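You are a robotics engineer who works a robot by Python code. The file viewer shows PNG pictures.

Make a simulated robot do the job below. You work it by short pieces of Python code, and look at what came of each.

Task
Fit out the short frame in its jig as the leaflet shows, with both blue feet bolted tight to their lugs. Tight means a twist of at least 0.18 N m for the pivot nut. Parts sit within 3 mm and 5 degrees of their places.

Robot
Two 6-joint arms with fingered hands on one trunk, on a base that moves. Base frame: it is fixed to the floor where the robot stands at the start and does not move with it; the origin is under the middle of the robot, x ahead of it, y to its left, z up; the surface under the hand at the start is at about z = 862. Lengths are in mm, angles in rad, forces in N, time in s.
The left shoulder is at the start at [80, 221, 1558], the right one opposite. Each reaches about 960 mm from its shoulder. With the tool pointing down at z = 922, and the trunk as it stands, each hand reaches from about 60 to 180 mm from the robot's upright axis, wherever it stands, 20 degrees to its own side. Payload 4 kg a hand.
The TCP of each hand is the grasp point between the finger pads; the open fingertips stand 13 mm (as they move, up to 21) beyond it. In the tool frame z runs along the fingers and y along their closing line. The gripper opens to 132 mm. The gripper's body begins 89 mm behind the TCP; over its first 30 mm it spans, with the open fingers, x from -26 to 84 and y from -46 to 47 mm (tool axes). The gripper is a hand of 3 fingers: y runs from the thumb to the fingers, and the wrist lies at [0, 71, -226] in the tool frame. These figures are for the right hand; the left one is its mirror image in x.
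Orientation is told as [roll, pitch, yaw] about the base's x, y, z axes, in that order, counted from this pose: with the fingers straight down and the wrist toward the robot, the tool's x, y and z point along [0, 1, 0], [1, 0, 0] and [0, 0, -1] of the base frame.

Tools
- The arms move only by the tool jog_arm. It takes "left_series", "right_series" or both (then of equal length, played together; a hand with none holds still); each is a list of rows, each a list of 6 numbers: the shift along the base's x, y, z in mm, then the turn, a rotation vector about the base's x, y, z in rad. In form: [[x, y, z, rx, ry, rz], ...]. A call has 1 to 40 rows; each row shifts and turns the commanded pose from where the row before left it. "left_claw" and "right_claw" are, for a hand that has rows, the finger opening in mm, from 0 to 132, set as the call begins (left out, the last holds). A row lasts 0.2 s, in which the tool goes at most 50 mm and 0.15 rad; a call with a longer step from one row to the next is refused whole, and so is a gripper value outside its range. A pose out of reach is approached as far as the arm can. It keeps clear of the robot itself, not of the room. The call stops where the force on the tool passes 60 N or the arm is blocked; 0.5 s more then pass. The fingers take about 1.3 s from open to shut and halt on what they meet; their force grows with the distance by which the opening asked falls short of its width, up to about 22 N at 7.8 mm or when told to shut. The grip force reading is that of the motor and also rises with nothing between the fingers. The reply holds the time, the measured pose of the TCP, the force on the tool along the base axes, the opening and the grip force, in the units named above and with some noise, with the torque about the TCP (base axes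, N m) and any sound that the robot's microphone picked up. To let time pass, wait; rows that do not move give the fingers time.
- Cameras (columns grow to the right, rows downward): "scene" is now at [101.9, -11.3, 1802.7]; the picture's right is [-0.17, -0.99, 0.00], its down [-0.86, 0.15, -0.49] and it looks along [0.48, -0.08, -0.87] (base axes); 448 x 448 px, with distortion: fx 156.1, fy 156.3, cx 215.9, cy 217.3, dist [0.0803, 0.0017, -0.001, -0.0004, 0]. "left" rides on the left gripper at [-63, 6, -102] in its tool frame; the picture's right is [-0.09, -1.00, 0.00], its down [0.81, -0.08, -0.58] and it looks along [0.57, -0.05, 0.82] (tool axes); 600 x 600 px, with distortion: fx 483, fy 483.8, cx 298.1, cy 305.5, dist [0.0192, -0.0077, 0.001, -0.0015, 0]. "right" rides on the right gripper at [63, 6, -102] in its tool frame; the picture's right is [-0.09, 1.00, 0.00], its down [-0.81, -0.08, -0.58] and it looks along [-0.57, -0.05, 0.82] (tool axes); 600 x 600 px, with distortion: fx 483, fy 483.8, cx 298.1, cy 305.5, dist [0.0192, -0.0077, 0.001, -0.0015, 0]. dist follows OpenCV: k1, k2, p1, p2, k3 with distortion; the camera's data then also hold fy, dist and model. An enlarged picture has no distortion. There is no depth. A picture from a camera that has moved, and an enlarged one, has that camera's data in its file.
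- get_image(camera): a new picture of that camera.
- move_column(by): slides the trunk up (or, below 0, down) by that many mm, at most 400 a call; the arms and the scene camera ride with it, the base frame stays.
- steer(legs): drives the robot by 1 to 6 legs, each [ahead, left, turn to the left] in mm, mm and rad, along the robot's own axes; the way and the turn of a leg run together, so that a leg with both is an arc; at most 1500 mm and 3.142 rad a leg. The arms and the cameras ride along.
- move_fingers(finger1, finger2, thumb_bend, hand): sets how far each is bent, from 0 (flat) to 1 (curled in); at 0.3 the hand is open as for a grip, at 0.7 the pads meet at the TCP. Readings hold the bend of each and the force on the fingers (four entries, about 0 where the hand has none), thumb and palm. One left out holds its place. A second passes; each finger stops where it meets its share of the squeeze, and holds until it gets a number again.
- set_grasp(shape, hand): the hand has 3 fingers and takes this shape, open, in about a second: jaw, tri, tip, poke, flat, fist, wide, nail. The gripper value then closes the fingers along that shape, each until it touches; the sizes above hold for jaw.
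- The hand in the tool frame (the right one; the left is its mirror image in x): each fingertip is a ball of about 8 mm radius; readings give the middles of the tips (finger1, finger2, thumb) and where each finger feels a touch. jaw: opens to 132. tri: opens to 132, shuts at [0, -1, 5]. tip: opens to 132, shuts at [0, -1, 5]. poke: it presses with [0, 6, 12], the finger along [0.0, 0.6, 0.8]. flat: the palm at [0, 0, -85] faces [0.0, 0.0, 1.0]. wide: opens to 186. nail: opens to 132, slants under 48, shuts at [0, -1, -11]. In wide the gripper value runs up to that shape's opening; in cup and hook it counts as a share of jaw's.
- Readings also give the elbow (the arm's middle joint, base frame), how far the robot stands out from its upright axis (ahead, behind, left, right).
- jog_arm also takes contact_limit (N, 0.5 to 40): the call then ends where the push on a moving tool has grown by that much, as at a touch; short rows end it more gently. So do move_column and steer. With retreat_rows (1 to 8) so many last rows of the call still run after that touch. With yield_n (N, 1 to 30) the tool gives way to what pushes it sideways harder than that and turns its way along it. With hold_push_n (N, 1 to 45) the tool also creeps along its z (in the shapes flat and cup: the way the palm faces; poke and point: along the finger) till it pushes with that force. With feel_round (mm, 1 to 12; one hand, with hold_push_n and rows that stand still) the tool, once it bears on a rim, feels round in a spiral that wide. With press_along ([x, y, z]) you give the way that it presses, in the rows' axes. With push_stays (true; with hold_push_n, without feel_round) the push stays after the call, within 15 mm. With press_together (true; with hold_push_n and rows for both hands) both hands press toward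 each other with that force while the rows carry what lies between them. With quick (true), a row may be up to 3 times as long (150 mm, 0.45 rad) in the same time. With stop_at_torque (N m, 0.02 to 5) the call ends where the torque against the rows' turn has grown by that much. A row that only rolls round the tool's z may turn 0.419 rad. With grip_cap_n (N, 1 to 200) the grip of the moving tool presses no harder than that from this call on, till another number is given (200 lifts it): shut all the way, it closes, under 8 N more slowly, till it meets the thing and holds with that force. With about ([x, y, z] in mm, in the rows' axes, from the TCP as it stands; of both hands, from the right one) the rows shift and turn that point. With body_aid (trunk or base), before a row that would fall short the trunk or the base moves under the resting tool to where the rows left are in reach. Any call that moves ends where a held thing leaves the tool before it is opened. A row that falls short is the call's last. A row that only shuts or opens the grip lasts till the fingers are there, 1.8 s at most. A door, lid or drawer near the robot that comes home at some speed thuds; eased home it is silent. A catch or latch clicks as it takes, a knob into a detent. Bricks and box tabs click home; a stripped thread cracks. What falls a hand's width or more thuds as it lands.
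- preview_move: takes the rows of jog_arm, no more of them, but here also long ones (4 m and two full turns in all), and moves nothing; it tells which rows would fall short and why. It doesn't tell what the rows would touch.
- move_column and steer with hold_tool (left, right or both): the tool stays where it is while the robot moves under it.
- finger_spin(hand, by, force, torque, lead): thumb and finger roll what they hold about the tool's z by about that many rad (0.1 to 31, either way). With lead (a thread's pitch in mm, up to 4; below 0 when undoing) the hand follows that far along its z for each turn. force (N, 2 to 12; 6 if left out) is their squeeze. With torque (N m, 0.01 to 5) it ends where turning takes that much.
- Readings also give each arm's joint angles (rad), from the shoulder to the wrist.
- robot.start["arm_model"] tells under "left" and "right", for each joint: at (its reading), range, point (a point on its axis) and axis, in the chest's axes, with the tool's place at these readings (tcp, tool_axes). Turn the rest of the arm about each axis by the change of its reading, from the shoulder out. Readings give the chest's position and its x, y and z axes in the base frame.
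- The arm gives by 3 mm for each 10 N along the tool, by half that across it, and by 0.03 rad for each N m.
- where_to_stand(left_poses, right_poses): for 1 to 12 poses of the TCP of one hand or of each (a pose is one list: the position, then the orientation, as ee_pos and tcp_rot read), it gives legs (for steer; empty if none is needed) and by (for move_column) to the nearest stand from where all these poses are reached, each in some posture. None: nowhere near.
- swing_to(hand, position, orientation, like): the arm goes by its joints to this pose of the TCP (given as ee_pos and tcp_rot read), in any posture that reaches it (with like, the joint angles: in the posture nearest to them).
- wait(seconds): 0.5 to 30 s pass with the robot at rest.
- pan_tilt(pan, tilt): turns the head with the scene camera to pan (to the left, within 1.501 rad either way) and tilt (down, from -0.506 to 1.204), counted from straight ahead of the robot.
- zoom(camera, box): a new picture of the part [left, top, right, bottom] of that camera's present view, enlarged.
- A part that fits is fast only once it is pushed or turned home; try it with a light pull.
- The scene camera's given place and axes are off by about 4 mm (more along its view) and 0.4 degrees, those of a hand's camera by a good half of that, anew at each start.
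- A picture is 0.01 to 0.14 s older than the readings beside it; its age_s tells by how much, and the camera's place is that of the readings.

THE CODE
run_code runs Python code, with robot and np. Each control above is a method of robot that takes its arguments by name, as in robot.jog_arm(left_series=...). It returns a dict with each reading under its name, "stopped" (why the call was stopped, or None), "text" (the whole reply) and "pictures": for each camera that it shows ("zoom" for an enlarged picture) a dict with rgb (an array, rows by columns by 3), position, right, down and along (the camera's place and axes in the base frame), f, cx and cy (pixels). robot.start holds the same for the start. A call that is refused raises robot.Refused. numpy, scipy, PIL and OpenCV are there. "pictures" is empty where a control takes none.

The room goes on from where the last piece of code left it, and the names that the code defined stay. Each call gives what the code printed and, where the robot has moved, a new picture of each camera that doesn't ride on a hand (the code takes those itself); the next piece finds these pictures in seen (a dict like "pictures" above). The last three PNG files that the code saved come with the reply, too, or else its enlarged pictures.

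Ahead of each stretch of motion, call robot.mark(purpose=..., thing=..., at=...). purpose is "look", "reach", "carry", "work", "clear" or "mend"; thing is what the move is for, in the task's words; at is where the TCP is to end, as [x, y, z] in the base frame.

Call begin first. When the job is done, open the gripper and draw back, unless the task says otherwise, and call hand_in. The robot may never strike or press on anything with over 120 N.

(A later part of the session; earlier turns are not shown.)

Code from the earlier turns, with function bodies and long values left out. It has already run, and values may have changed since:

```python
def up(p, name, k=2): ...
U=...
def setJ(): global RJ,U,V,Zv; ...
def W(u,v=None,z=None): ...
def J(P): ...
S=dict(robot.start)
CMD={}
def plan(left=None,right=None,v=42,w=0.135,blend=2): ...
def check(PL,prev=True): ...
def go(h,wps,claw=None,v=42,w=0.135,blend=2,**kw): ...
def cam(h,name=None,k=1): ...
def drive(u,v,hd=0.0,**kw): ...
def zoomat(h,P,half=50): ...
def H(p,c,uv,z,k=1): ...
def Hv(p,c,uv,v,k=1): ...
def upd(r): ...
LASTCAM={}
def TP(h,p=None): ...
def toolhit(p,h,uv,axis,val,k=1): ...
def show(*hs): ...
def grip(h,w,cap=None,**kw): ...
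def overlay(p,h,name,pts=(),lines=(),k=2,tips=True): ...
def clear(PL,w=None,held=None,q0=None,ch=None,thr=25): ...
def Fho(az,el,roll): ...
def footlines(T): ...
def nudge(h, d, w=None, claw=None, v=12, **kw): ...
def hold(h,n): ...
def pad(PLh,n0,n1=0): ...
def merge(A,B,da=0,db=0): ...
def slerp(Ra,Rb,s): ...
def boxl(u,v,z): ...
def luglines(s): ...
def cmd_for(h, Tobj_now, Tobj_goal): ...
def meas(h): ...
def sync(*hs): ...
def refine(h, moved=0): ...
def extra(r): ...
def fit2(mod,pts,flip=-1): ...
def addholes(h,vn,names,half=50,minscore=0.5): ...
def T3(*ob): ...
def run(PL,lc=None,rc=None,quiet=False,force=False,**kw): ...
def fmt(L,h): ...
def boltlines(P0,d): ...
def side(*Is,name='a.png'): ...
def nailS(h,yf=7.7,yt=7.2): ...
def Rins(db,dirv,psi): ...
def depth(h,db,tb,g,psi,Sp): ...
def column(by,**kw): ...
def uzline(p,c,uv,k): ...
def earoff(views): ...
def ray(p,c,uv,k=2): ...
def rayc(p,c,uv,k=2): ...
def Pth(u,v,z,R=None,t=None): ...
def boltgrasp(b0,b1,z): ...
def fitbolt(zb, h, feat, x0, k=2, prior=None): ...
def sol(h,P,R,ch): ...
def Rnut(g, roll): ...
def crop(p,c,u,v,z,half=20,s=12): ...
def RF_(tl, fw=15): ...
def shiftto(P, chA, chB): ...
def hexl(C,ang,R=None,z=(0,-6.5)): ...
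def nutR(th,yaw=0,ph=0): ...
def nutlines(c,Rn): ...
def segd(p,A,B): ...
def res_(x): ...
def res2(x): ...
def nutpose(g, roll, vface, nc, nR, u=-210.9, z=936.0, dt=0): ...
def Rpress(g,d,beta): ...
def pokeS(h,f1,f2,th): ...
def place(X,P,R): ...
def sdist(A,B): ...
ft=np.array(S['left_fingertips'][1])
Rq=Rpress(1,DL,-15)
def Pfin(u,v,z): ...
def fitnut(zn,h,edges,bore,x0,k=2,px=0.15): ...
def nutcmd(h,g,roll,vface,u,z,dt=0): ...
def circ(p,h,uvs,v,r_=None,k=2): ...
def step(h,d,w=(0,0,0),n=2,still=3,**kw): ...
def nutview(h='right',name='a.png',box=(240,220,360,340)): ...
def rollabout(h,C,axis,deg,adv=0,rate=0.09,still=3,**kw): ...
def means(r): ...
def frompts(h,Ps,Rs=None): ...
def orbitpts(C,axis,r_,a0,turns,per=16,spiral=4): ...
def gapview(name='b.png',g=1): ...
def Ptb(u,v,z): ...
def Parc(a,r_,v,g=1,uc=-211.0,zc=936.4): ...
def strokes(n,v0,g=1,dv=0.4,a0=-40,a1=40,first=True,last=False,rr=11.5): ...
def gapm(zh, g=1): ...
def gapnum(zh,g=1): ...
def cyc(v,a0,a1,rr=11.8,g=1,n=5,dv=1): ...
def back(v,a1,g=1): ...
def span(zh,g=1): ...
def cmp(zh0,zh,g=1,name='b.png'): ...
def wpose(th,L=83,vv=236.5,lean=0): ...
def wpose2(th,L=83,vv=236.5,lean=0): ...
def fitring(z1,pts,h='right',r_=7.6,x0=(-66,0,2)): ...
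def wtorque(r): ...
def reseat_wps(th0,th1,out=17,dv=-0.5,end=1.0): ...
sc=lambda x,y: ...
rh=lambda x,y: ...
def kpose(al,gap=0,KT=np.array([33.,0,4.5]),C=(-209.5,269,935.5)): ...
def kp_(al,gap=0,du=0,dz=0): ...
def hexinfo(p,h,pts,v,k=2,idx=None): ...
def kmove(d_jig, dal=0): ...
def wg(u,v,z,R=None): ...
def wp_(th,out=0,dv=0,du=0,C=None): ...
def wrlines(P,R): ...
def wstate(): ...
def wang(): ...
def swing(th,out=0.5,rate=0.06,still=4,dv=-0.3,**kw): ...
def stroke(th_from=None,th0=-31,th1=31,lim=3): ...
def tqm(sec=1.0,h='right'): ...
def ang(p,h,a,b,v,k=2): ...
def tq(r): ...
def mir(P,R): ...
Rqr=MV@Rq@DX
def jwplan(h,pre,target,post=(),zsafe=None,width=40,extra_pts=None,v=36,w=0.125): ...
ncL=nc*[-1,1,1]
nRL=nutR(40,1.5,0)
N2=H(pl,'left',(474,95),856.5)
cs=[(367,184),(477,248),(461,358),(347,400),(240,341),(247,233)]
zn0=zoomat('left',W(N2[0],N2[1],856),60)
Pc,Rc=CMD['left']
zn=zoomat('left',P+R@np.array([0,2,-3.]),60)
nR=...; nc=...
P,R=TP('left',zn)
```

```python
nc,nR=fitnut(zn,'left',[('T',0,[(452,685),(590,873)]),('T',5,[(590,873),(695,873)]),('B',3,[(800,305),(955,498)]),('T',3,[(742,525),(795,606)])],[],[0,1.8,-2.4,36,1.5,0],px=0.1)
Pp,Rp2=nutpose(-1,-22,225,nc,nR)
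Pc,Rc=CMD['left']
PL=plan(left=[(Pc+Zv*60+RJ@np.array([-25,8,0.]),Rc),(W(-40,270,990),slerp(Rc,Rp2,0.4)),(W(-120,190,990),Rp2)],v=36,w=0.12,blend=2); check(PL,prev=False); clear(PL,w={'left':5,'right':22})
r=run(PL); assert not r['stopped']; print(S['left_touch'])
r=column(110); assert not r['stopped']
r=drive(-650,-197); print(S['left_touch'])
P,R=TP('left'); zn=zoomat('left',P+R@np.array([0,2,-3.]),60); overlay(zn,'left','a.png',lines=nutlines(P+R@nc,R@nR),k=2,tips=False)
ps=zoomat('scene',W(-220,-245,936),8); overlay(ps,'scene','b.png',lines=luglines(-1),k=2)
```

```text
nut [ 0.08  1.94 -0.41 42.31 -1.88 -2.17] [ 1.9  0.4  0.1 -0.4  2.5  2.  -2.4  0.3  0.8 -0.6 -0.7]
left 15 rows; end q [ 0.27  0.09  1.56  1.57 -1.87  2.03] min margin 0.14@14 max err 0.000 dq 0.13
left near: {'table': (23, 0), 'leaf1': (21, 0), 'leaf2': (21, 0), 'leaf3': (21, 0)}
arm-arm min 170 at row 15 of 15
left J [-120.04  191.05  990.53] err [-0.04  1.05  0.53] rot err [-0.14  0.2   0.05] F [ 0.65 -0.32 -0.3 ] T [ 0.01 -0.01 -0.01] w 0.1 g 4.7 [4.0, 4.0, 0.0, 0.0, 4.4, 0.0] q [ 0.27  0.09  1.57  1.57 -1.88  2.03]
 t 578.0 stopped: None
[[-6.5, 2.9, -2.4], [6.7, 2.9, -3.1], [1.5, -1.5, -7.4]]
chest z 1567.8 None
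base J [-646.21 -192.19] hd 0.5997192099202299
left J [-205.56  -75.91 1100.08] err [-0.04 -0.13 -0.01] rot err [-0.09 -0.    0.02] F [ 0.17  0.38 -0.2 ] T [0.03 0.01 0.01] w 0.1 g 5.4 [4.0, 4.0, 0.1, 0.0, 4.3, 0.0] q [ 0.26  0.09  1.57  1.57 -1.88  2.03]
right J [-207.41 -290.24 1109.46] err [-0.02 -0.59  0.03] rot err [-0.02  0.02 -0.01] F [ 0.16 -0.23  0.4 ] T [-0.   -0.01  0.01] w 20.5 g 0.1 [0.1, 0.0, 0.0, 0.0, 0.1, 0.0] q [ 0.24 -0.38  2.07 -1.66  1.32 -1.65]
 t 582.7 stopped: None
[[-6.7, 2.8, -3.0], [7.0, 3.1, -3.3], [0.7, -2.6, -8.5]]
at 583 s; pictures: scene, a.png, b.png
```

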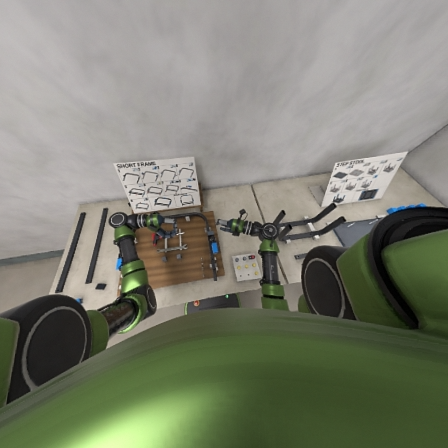

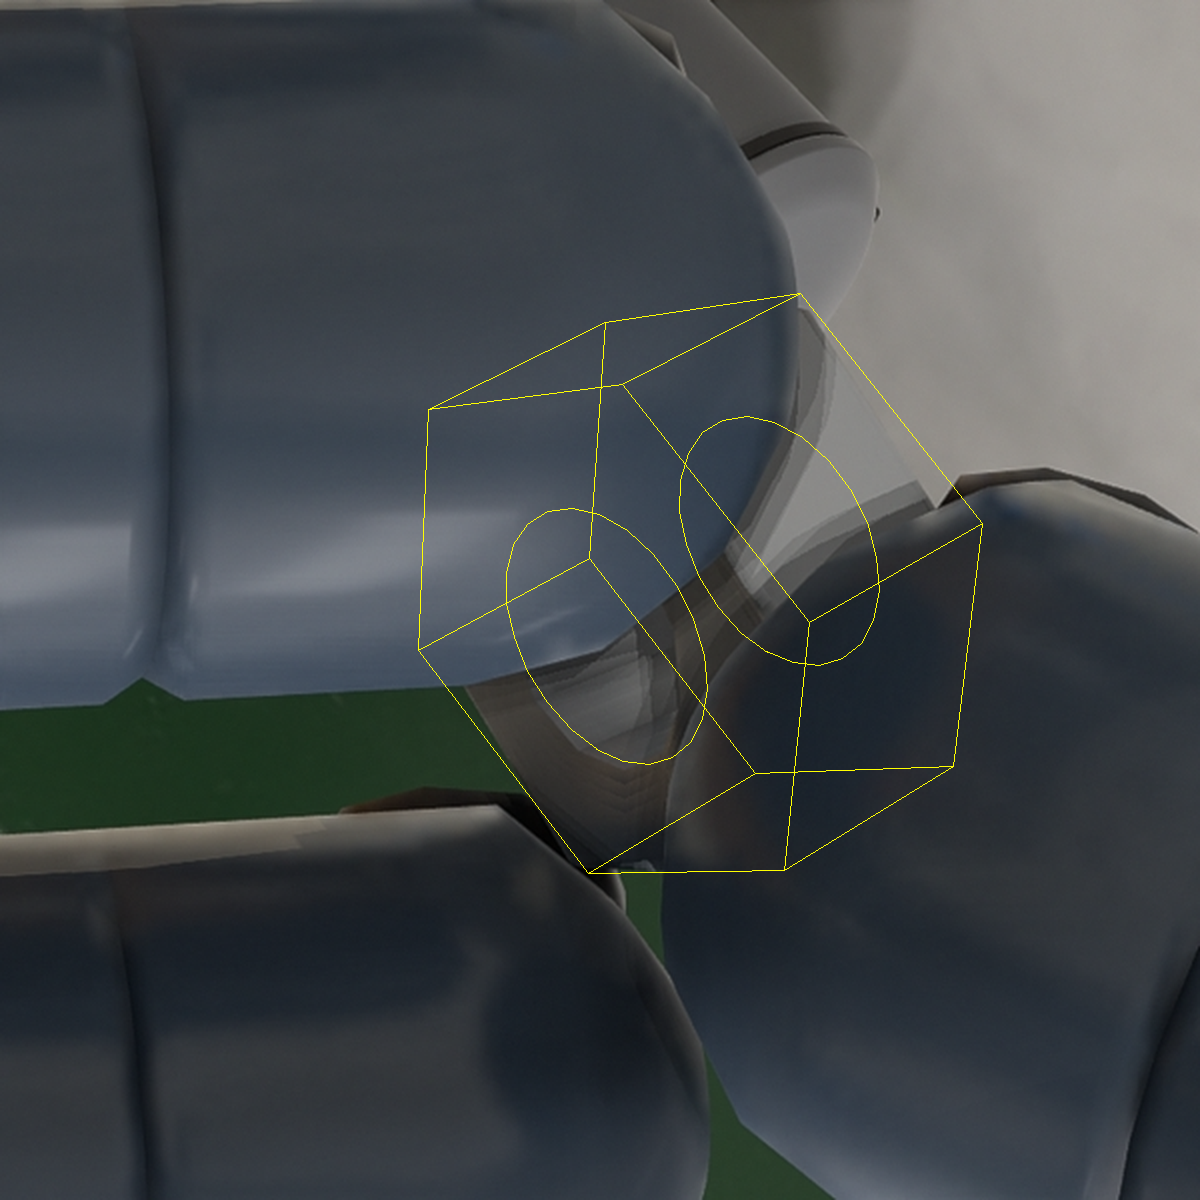

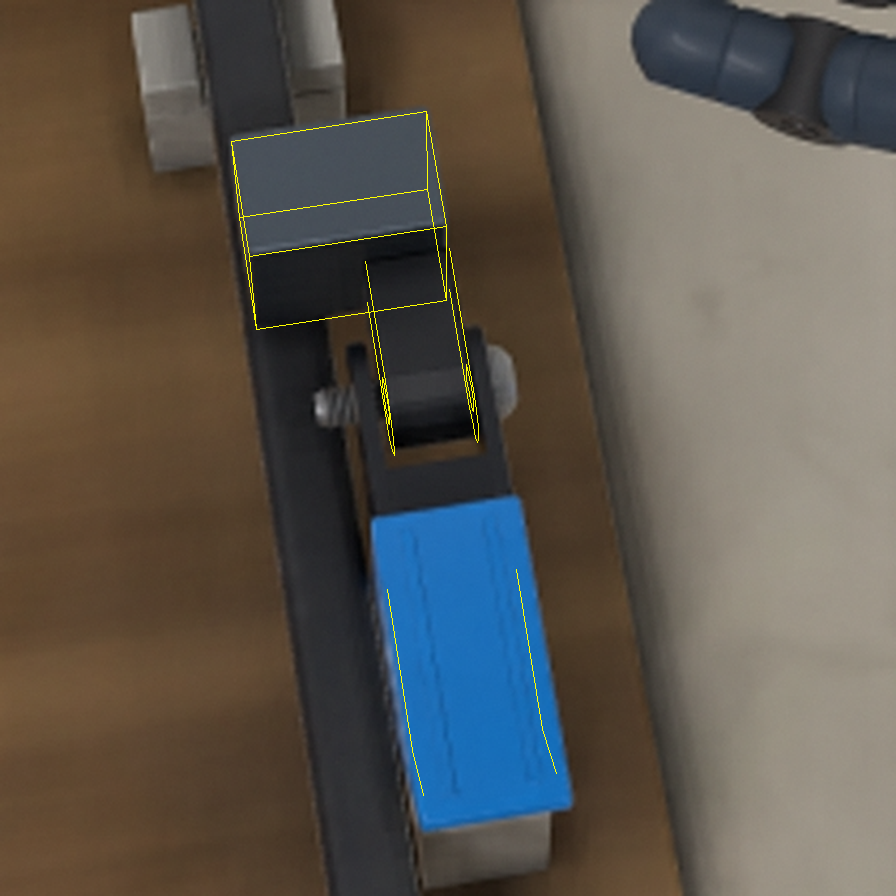

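```python
tipJ=H(ps,'scene',(317,409),935.5,2); headJ=H(ps,'scene',(517,380),935.5,2); print(tipJ,headJ)
robot.mark(purpose='reach',thing='right bolt head',at=W(-197,-260,965).tolist())
r=upd(robot.move_fingers(finger1=0.3,finger2=0.55,thumb_bend=0.92,hand='right')); print(S['right_fingertips'],S['right_bend'])
ftR=np.array([-12.2,30.7,4.6])
def brk(v,u=-210.2,z=935.0): return (W(u,v,z)-Rqr@ftR,Rqr)
Pp,Rp2=nutpose(-1,-22,218,nc,nR,u=-210,z=935.8)
PLl=plan(left=[(Pp+Zv*70+V*40,Rp2),(Pp+Zv*12+V*8,Rp2),(Pp,Rp2)],v=30,blend=2)
PR=plan(right=[(brk(-300)[0]+Zv*50,Rqr),brk(-292),brk(-282)],v=30,blend=2)
PL=merge(PLl,PR); check(PL,prev=False); clear(PL,w={'left':5,'right':45})
print(J(Pp),J(Pp+Rp2@np.array([0,71,-226.])),[J(Pp+Rp2@np.array(t)).round(0) for t in([12,48,-40],[-12,48,-40],[12,30,-15.5],[-12,30,-15.5],[12,9,-11],[-12,9,-11],[-63,6,-102])])
```

```text
[-209.86 -233.64  935.5 ] [-210.23 -270.65  935.5 ]
[[11.6, 64.7, 6.9], [-13.0, 33.0, 5.2], [0.2, 19.9, -16.5]] [0.35, 0.55, 0.92]
left 10 rows; end q [-0.09  0.2   0.92  1.56 -1.53  1.5 ] min margin 0.15@0 max err 0.000 dq 0.12
right 10 rows; end q [ 0.14 -0.28  1.55 -1.52  1.21 -2.09] min margin 0.53@0 max err 0.000 dq 0.10
left near: {'legR': (1, 10), 'boxR': (4, 10), 'lugR': (10, 10), 'footR': (21, 10), 'earR': (4, 10)}
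right near: {'boxR': (14, 8), 'lugR': (11, 8), 'footR': (23, 8), 'earR': (7, 8)}
arm-arm min 11 at row 10 of 10
[-209.54 -216.36  936.87] [-167.3    -1.55 1027.36] [array([-222., -154.,  933.]), array([-200., -155.,  924.]), array([-224., -184.,  930.]), array([-202., -185.,  921.]), array([-220., -202.,  942.]), array([-198., -203.,  933.]), array([-125., -139.,  973.])]
at 584 s; pictures: scene
```

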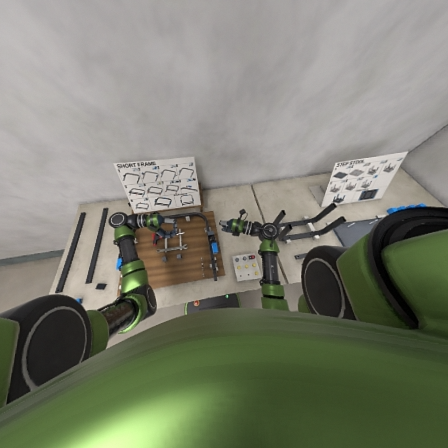

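```python
r=run(PL); assert not r['stopped']
r=go('right',[brk(-272.5)],v=2,blend=0,contact_limit=3); print(S['right_touch'])
P,R=TP('left'); zn=zoomat('left',P+R@np.array([0,2,-3.]),60); overlay(zn,'left','a.png',lines=nutlines(P+R@nc,R@nR),k=2,tips=False)
pl=cam('left','c.png'); zb=zoomat('left',W(-210,-235,935.5),50)
ps=zoomat('scene',W(-215,-235,936),5); overlay(ps,'scene','b.png',lines=nutlines(P+R@nc,R@nR),k=2); print(S['left_touch'])
```

```text
left J [-208.59 -216.74  935.92] err [ 0.95 -0.38 -0.95] rot err [0.19 0.09 0.03] F [ 0.24 -0.35 -0.3 ] T [0.05 0.   0.  ] w 0.1 g 4.6 [4.0, 4.1, 0.0, 0.0, 4.4, 0.0] q [-0.08  0.18  0.95  1.56 -1.52  1.51]
right J [-196.38 -269.71  963.52] err [ 0.05 -0.54  0.98] rot err [ 0.01  0.22 -0.19] F [-0.78 -0.37 -0.6 ] T [ 0.   -0.03 -0.04] w 44.4 g 0.1 [0.0, 0.0, 0.1, 0.0, 0.1, 0.1] q [ 0.14 -0.29  1.57 -1.52  1.2  -2.08]
 t 586.6 stopped: None
right J [-197.46 -261.24  963.89] err [-0.8   0.86  0.54] rot err [-0.03 -0.02  0.  ] F [-0.8  -4.53 -0.2 ] T [-0.13 -0.03  0.09] w 44.4 g 2.2 [0.0, 4.3, 0.0, 0.1, 0.1, 0.0] q [ 0.11 -0.29  1.57 -1.52  1.18 -2.09]
 t 588.8 stopped: stopped in row 5 (right hand): the force on the tool changed by as much as was asked; the commanded pose now lies on the row's line, as far along as the tool got
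   > stopped in row 5 (right hand): the force on the tool changed by as much as was asked; the commanded pose now lies on the row's line, as far along as the tool got
[None, [-13.8, 28.0, 8.4], None]
[[-7.0, 3.9, -3.2], [7.4, 3.0, -2.8], [-0.8, -1.4, -7.6]]
at 589 s; pictures: scene, a.png, c.png, b.png
```

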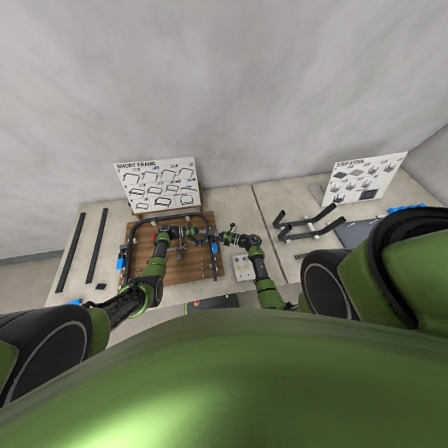

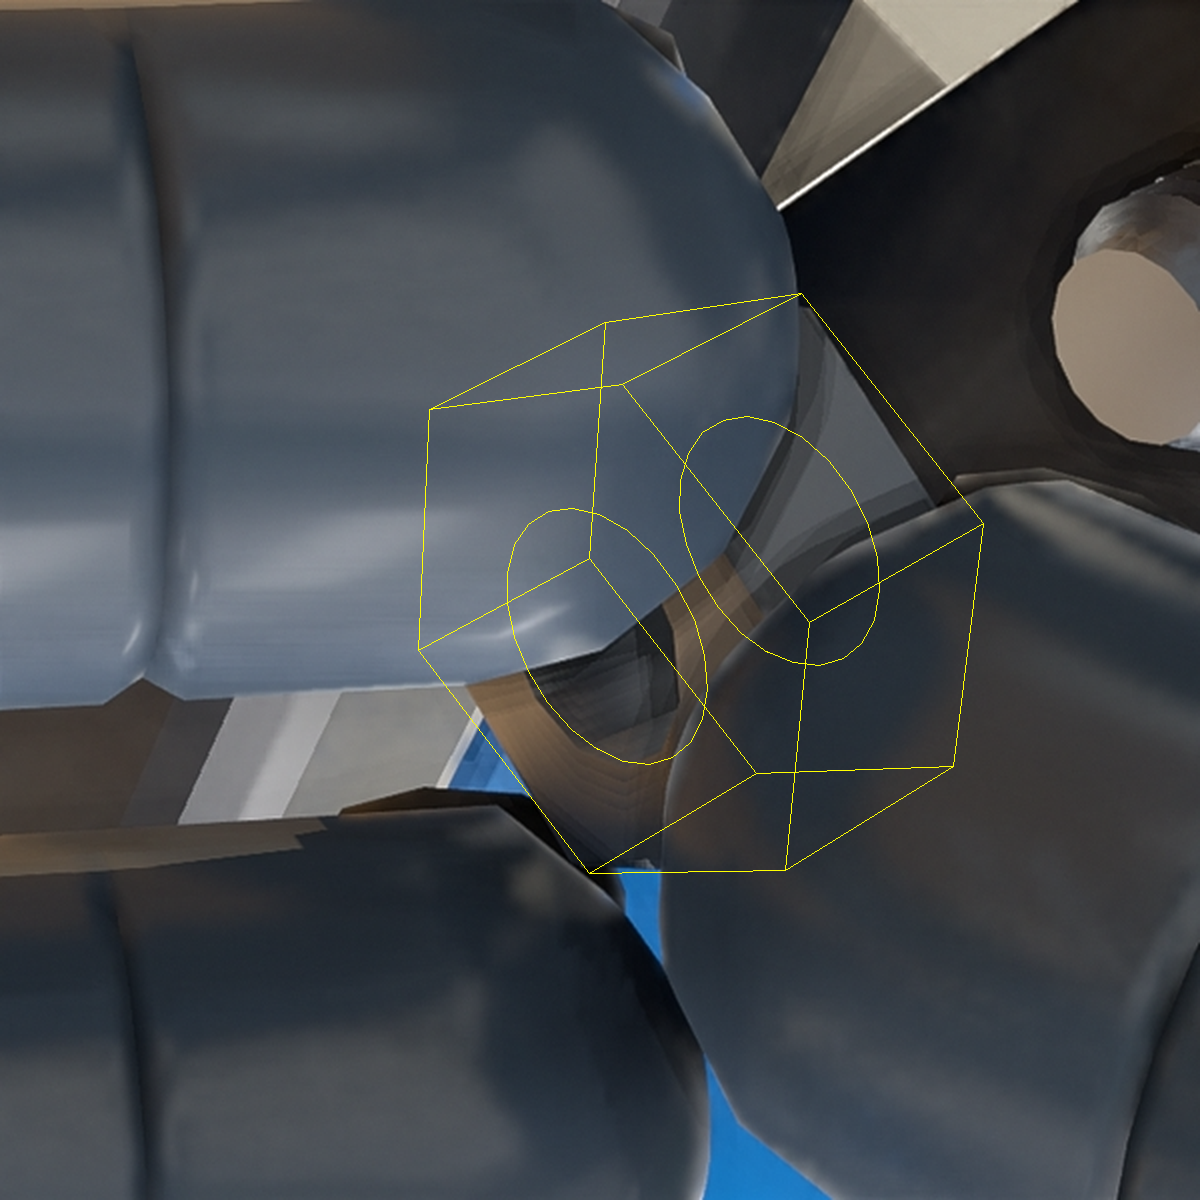

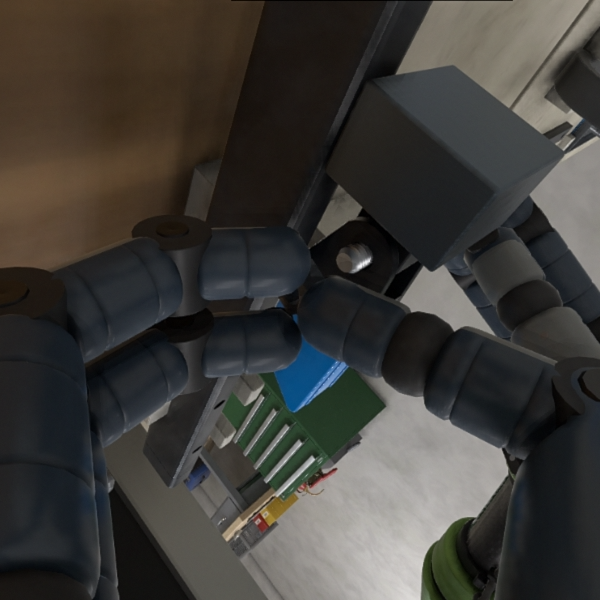

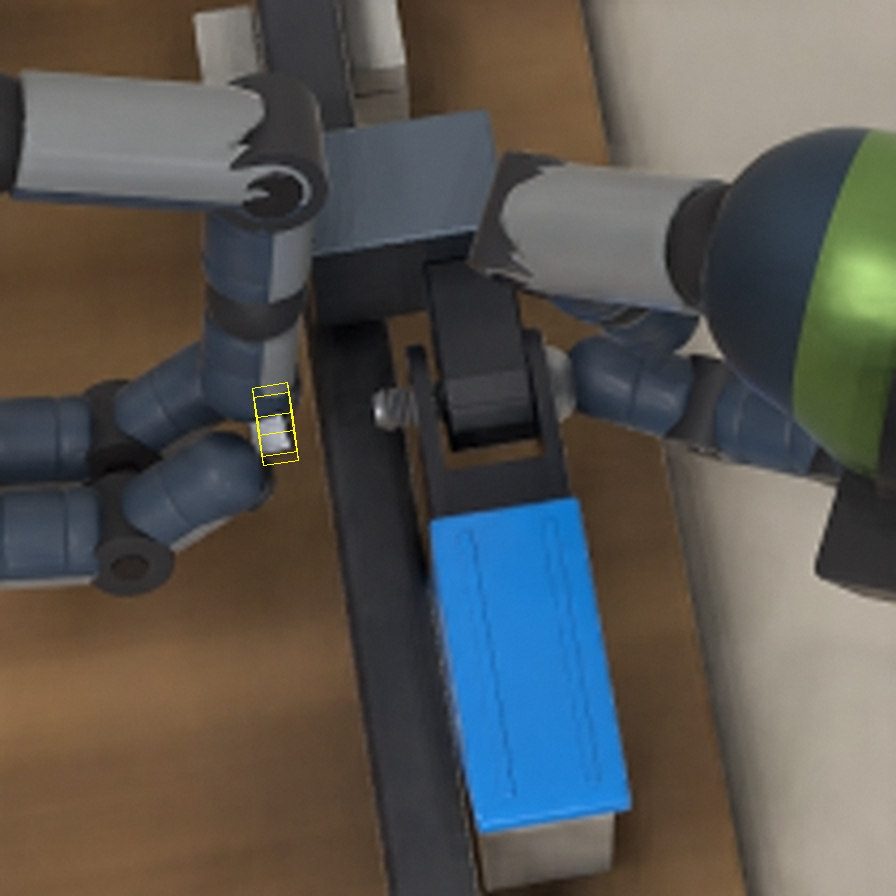

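```python
nc,nR=fitnut(zn,'left',[('T',0,[(467,686),(588,872)]),('T',5,[(592,872),(660,868)]),('B',3,[(805,303),(938,507)]),('T',3,[(724,555),(760,610)])],[(527,672),(577,745)],[0,1.8,-1,46,0,0],px=0.15)
P,R=TP('left',zn); overlay(zn,'left','a.png',lines=nutlines(P+R@nc,R@nR),k=2,tips=False)
X,e=T3((zn,'left',(1128,346),2),(ps,'scene',(378,411),2)); print('tip',X,e, 'nut centre',J(P+R@nc),'axis',(R@nR[:,2])@RJ)
for vv in(-233,-234): print(Hv(zn,'left',(1128,346),vv,2))
overlay(ps,'scene','b.png',lines=nutlines(P+R@nc,R@nR),k=2)
```

```text
nut [ 0.12  2.02 -0.34 50.71 -4.96 -2.7 ] [ 1.   1.4 -0.5  0.5  0.5  2.4 -0.9 -0.7  0.6  1.4  0.8 -1.7 -0.9]
tip [-209.98 -233.91  934.77] [0.15, 0.15] nut centre [-209.56 -215.19  935.05] axis [ 0.06 -0.99  0.13]
[-209.34 -233.    935.03]
[-210.25 -234.    934.66]
at 589 s; pictures: a.png, b.png
```

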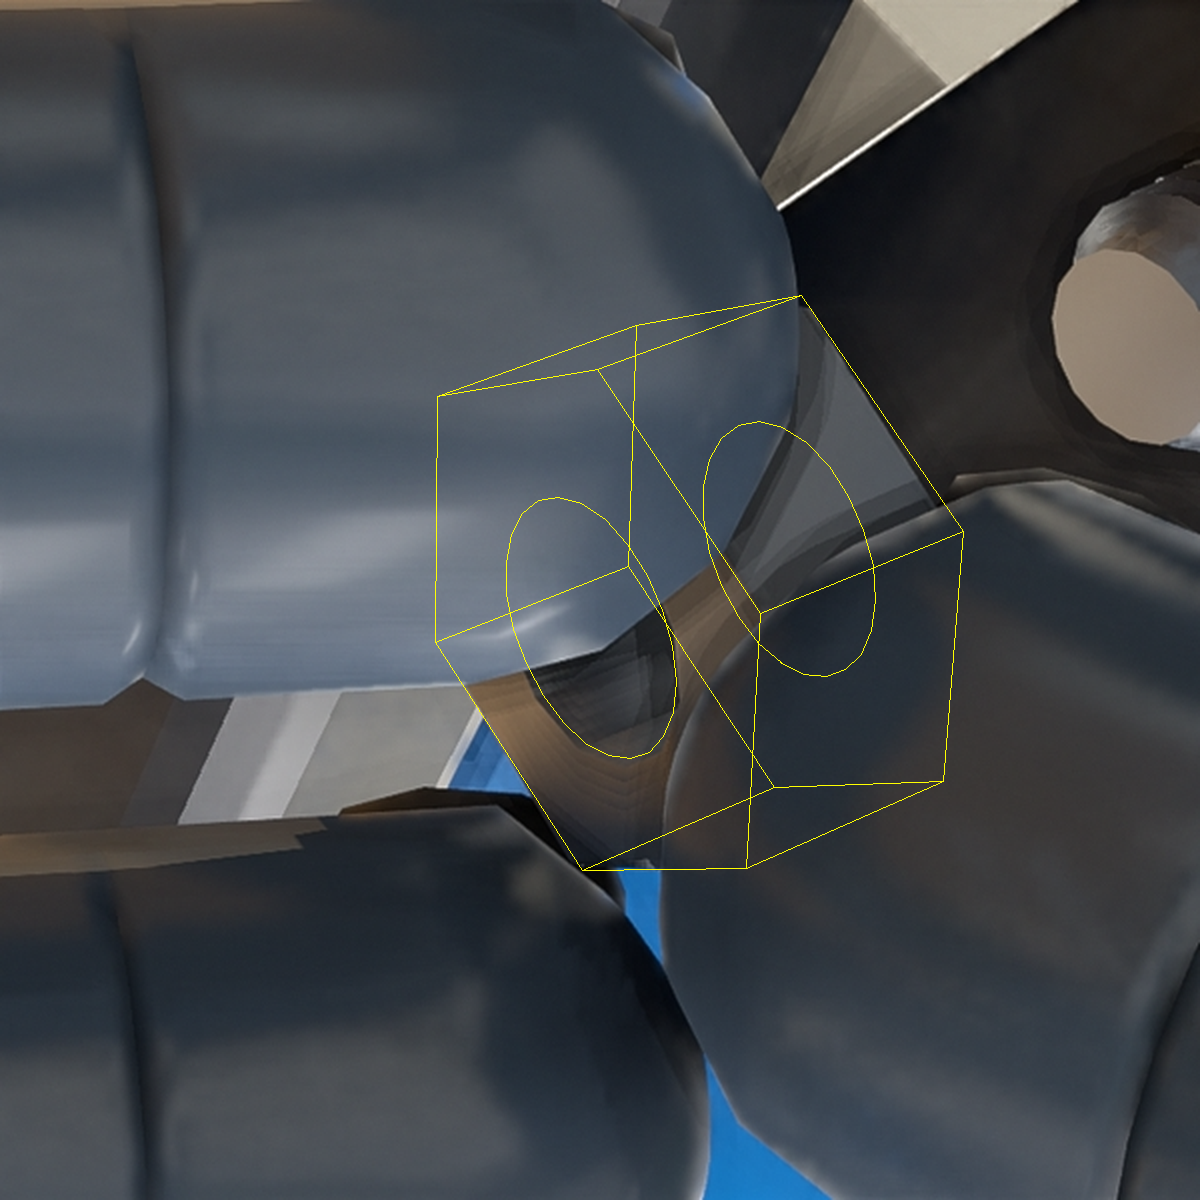

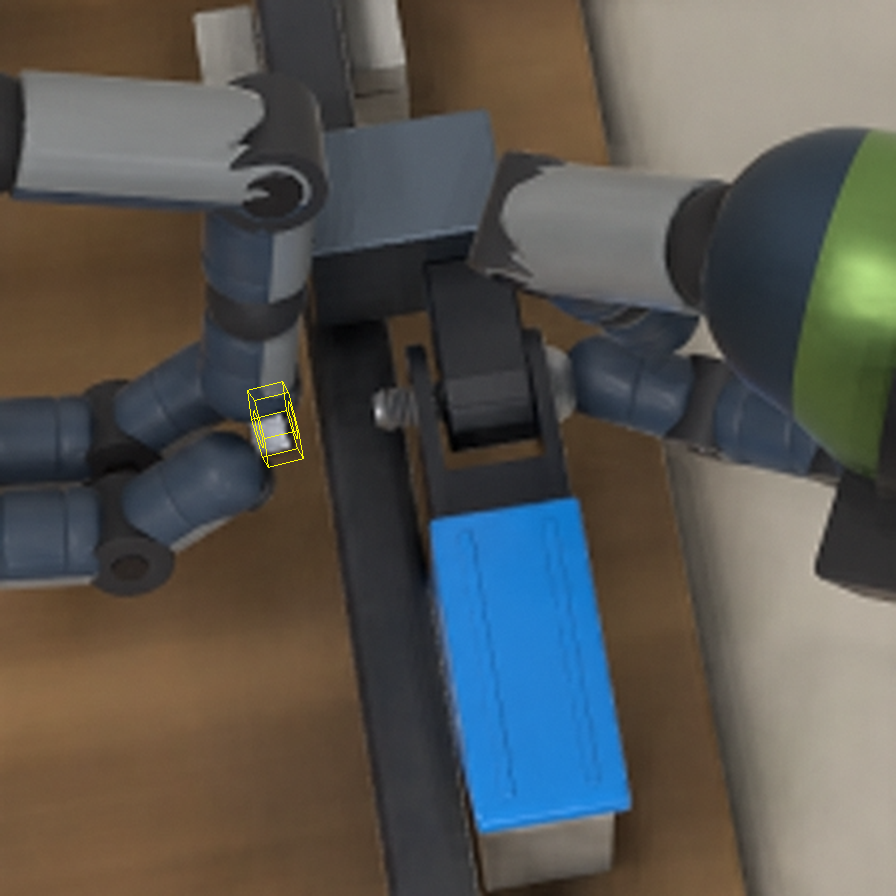

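```python
robot.mark(purpose='work',thing='right pivot nut',at=nutpose(-1,-20,234,nc,nR)[0].tolist())
TIPR=np.array([-210.0,-233.9,934.8])
Pr,Rr=CMD['right']
PR=rollabout('right',Pr+Rr@np.array([-13,33,5.2]),U,9,adv=0,rate=0.03,still=0)
tgt=nutcmd('left',-1,-20,230.5,TIPR[0],TIPR[2])
PLl=plan(left=[tgt],v=3,w=0.04,blend=1)
r=run(merge(PLl,PR)); print(S['left_touch'],S['right_touch'])
P,R=TP('left'); zn=zoomat('left',P+R@np.array([0,0,-1.]),60); P,R=TP('left',zn)
tipc=[W(TIPR+np.array([2.9*np.cos(a),0,2.9*np.sin(a)])) for a in np.linspace(0,6.29,24)]
overlay(zn,'left','a.png',lines=nutlines(P+R@nc,R@nR)+[tipc],k=2,tips=False); print('face',J(P+R@(nc+nR[:,2]*3.25)))
ps=zoomat('scene',W(-215,-235,936),5); overlay(ps,'scene','b.png',lines=nutlines(P+R@nc,R@nR),k=2)
```

```text
left J [-210.47 -229.87  935.01] err [-1.09 -0.71 -0.87] rot err [-0.25 -0.01  0.31] F [ 0.06 -0.21 -0.7 ] T [ 0.01 -0.    0.02] w 0.1 g 5.0 [4.0, 4.0, 0.0, 0.0, 4.4, 0.0] q [-0.15  0.14  1.11  1.43 -1.46  1.56]
right J [-196.86 -267.29  964.9 ] err [-0.2  -0.37 -0.25] rot err [ 0.39  0.17 -0.33] F [-0.5  -2.25 -0.3 ] T [-0.09  0.01  0.07] w 44.4 g 1.9 [0.0, 3.1, 0.1, 0.0, 0.0, 0.0] q [ 0.18 -0.25  1.45 -1.37  1.31 -2.13]
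 t 590.6 stopped: None
[[-7.2, 2.9, -3.2], [7.1, 2.9, -3.0], [-0.4, -1.9, -7.9]] [None, [-13.4, 30.5, 8.7], None]
face [-210.82 -231.35  934.08]
at 591 s; pictures: scene, a.png, b.png
```

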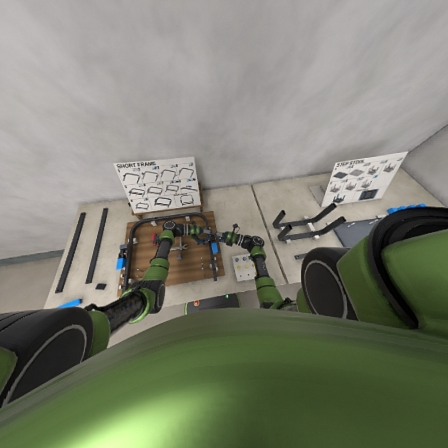

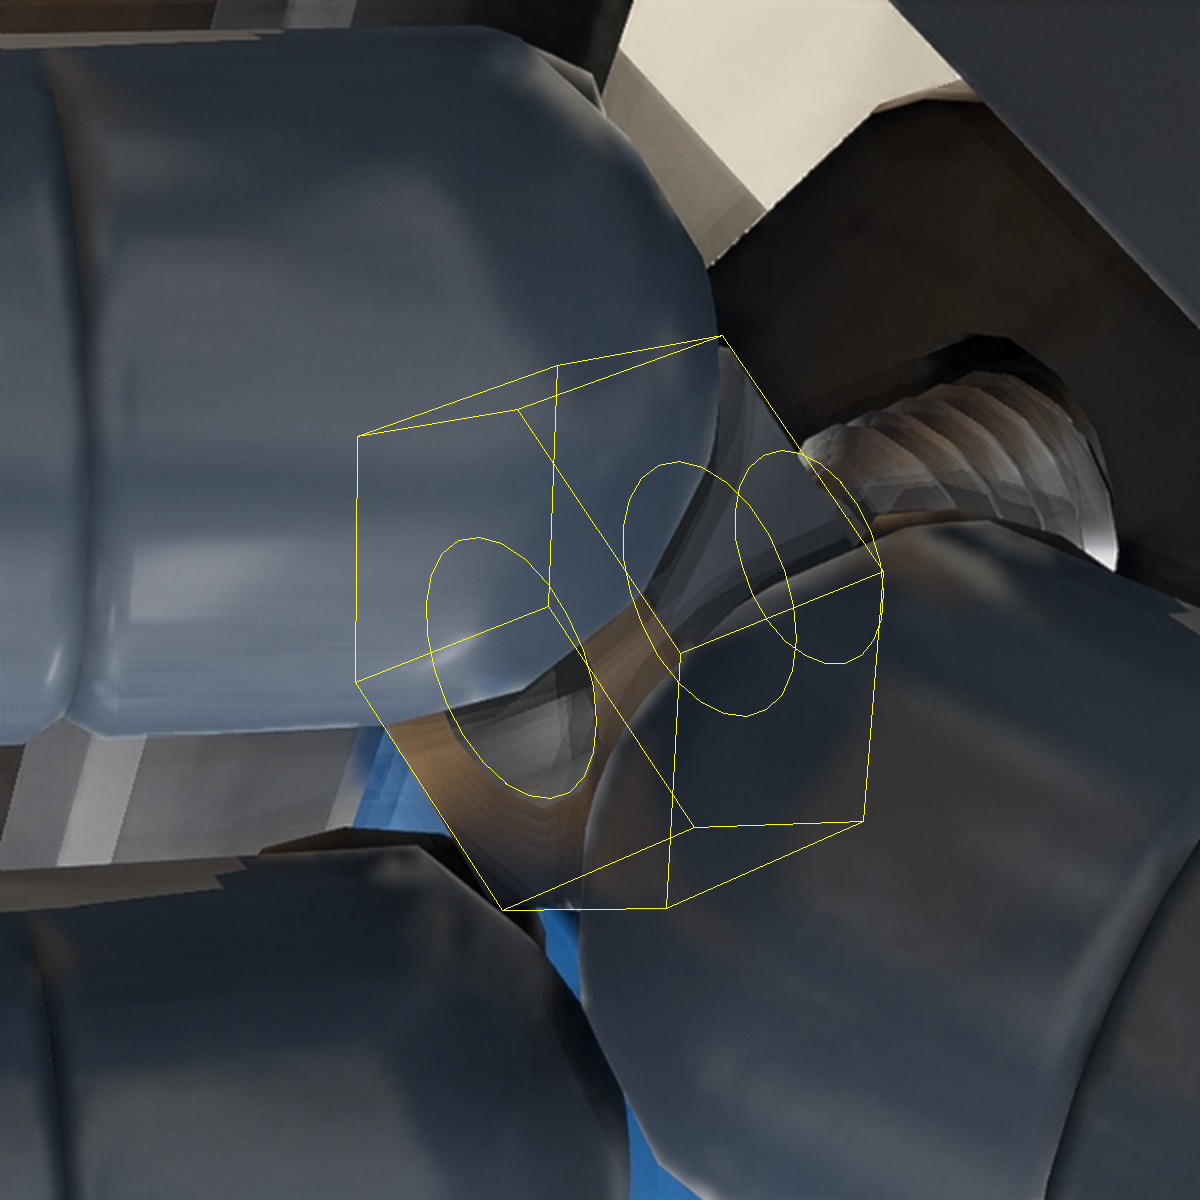

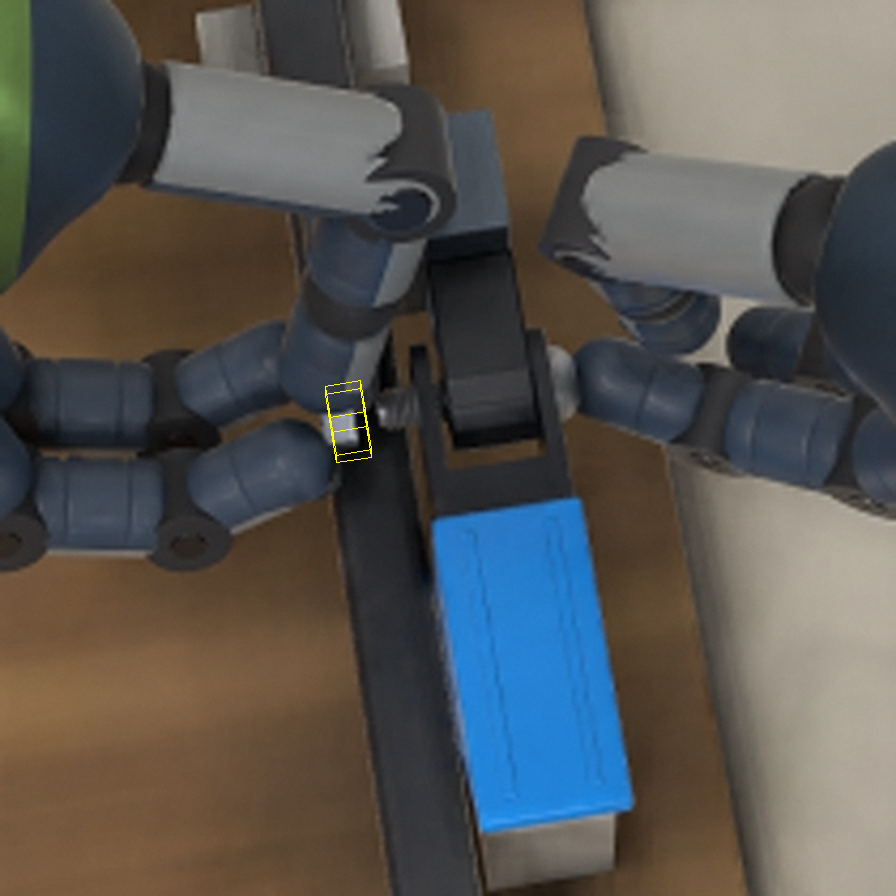

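```python
Pr,Rr=CMD['right']; Pc,Rc=CMD['left']; d0=RJ@np.array([0.75,0,0.65])
PL=merge(plan(left=[(Pc+d0-V*1.5,Rc)],v=1,blend=0),plan(right=[(Pr+V*1.0,Rr)],v=1,blend=0)); r=run(PL,quiet=True)
Pc,Rc=CMD['left']
r=go('left',[(Pc-V*4.5,Rc)],v=1.0,blend=0,contact_limit=2.5); show('right')
def nview(h='left',g=-1):
    P,R=TP(h); zn=zoomat(h,P+R@np.array([0,0,-1.]),60); P,R=TP(h,zn)
    overlay(zn,h,'a.png',lines=nutlines(P+R@nc,R@nR),k=2,tips=False); print('face',J(P+R@(nc+nR[:,2]*3.25)),S[h+'_touch'])
    ps=zoomat('scene',W(-215,g*235,936),5); up(ps,'b.png',2); return zn,ps
zn,ps=nview()
```

```text
left J [-210.28 -233.56  935.83] err [-0.54  0.12 -0.39] rot err [-0.02  0.    0.01] F [-0.11 -2.93 -0.2 ] T [0.   0.01 0.04] w 0.0 g 5.3 [5.7, 5.6, 0.1, 0.0, 5.1, 0.1] q [-0.17  0.14  1.11  1.43 -1.45  1.57]
 t 593.0 stopped: stopped in row 4 (left hand): the force on the tool changed by as much as was asked; the commanded pose now lies on the row's line, as far along as the tool got
   > stopped in row 4 (left hand): the force on the tool changed by as much as was asked; the commanded pose now lies on the row's line, as far along as the tool got
right J [-198.12 -266.55  965.06] err [-1.53 -0.81  0.56] rot err [-0.05  0.17  0.01] F [-0.37  1.38 -0.3 ] T [ 0.01 -0.03  0.  ] w 44.4 g 0.4 [0.0, 0.6, 0.0, 0.0, 0.0, 0.1] q [ 0.18 -0.25  1.45 -1.38  1.31 -2.13]
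 t 593.0 stopped: stopped in row 4 (left hand): the force on the tool changed by as much as was asked; the commanded pose now lies on the row's line, as far along as the tool got
face [-210.64 -235.02  934.88] [[-6.8, 2.3, -2.6], [7.3, 1.6, -3.8], [0.1, -2.8, -7.2]]
at 593 s; pictures: scene, a.png, b.png
```

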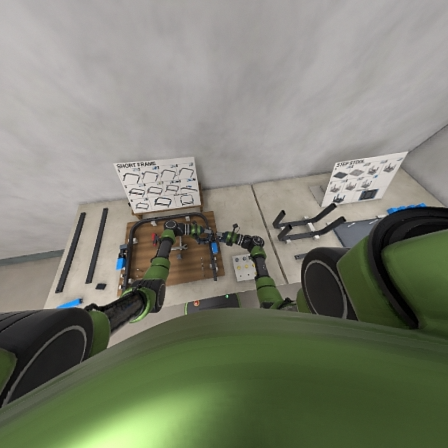

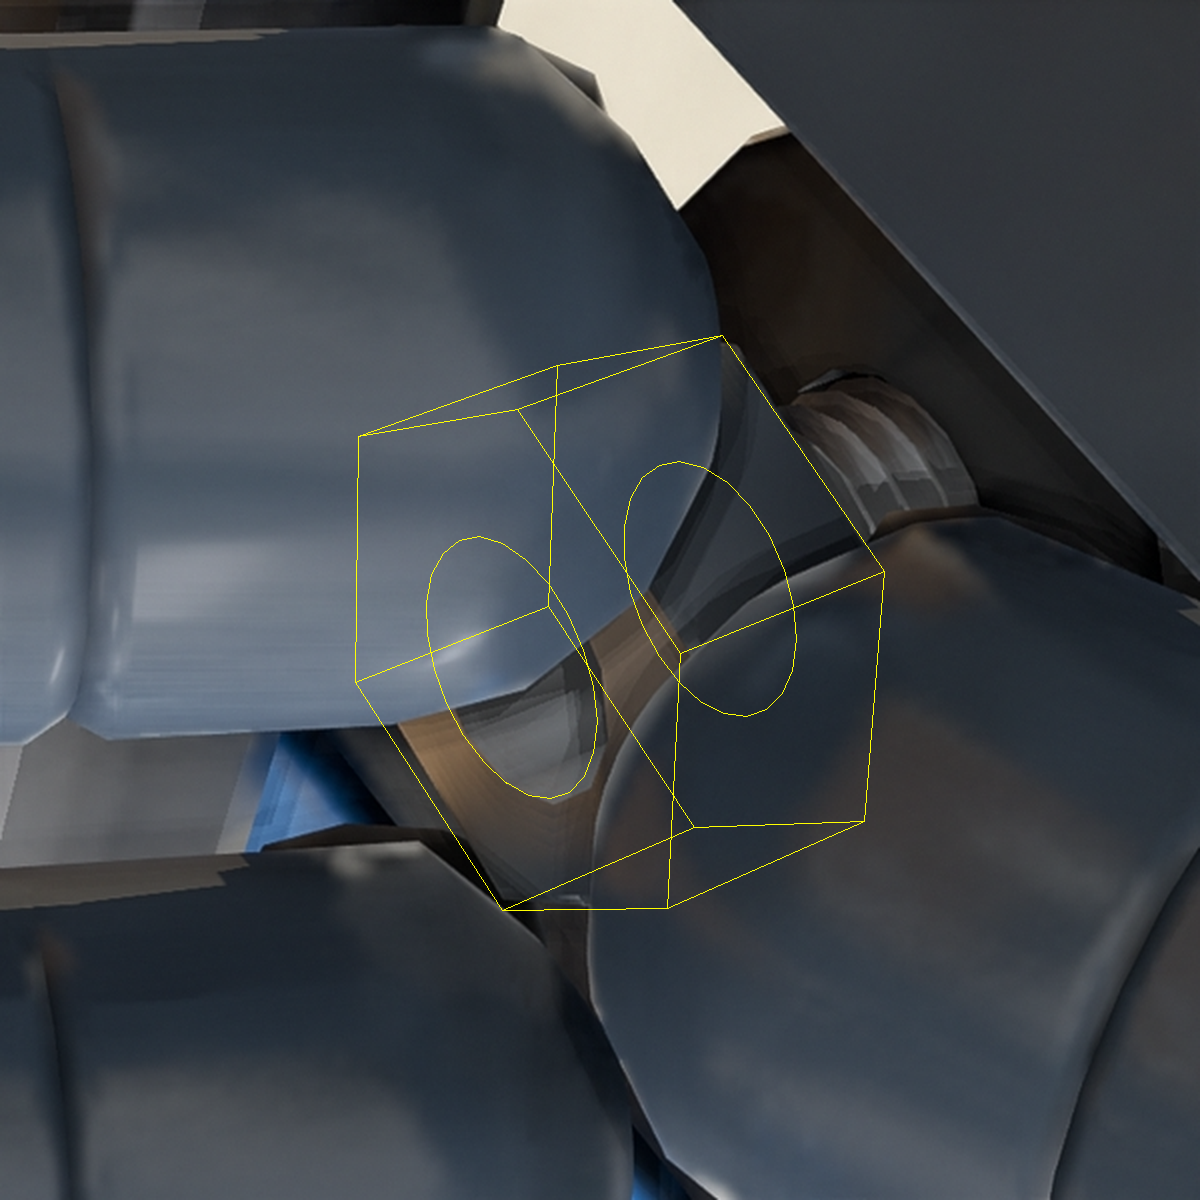

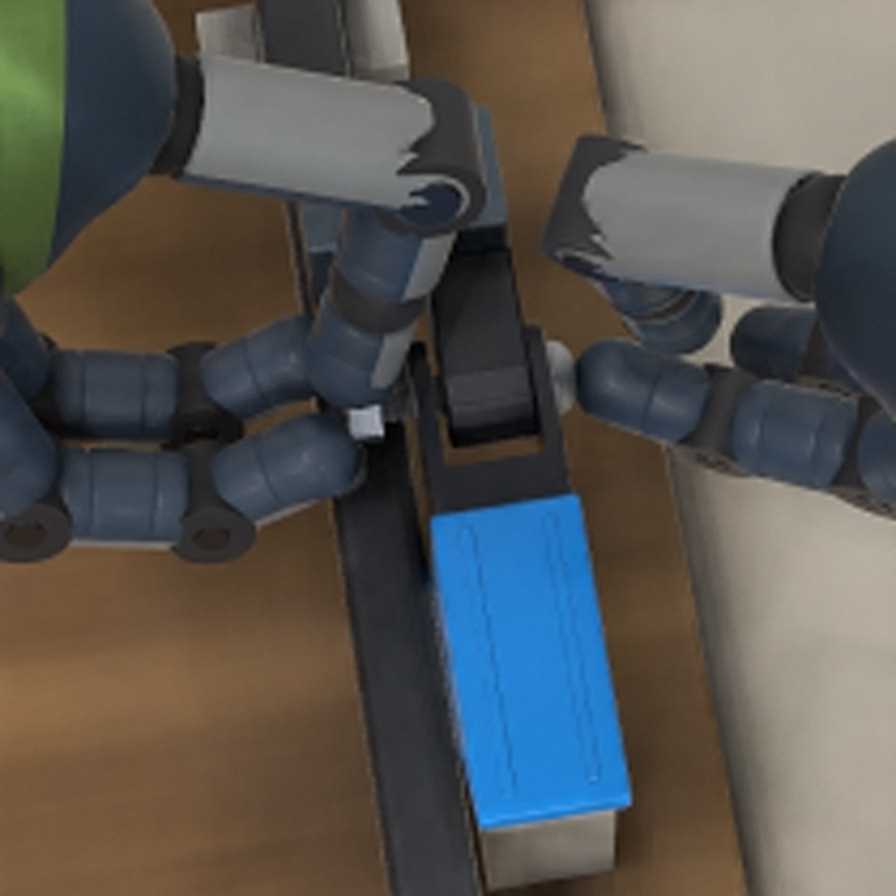

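```python
sync('right'); Pr,Rr=CMD['right']; Pc,Rc=CMD['left']
PLl=rollabout('left',Pc+Rc@nc,-V,55,adv=1.0,rate=0.07,still=3)
PR=plan(right=[(Pr+V*1.8,Rr)],v=1,blend=0)
r=run(merge(PLl,PR)); means(r)
zn,ps=nview()
```

```text
left J [-212.14 -233.78  935.91] err [-1.48  0.91 -0.19] rot err [-0.21  0.03 -0.15] F [2.66 1.26 1.  ] T [-0.02  0.04 -0.05] w 0.1 g 5.0 [4.7, 4.3, 0.0, 0.1, 6.9, 0.0] q [-0.23 -0.16  1.4   1.51 -1.22  0.6 ]
right J [-195.83 -266.06  963.82] err [ 1.03 -1.25 -0.96] rot err [-0.36 -0.19 -0.04] F [ 0.1 -5.2  0.2] T [-0.15 -0.02  0.04] w 44.4 g 2.6 [0.1, 5.2, 0.0, 0.0, 0.1, 0.0] q [ 0.18 -0.25  1.45 -1.38  1.3  -2.13]
 t 597.0 stopped: None
   > left_mean force: [1.53, 1.73, 1.39]
   > right_mean force: [1.75, -4.31, -0.62]
left meanF [1.81 1.44 1.39] fingers [4.7, 4.3, 0.0, 0.1, 6.9, 0.0]
right meanF [ 0.97 -4.55 -0.62] fingers [0.1, 5.2, 0.0, 0.0, 0.1, 0.0]
face [-211.57 -235.25  935.07] [[-7.1, 2.8, -2.5], [6.9, 2.6, -4.3], [1.8, -6.3, -8.4]]
at 597 s; pictures: scene, a.png, b.png
```

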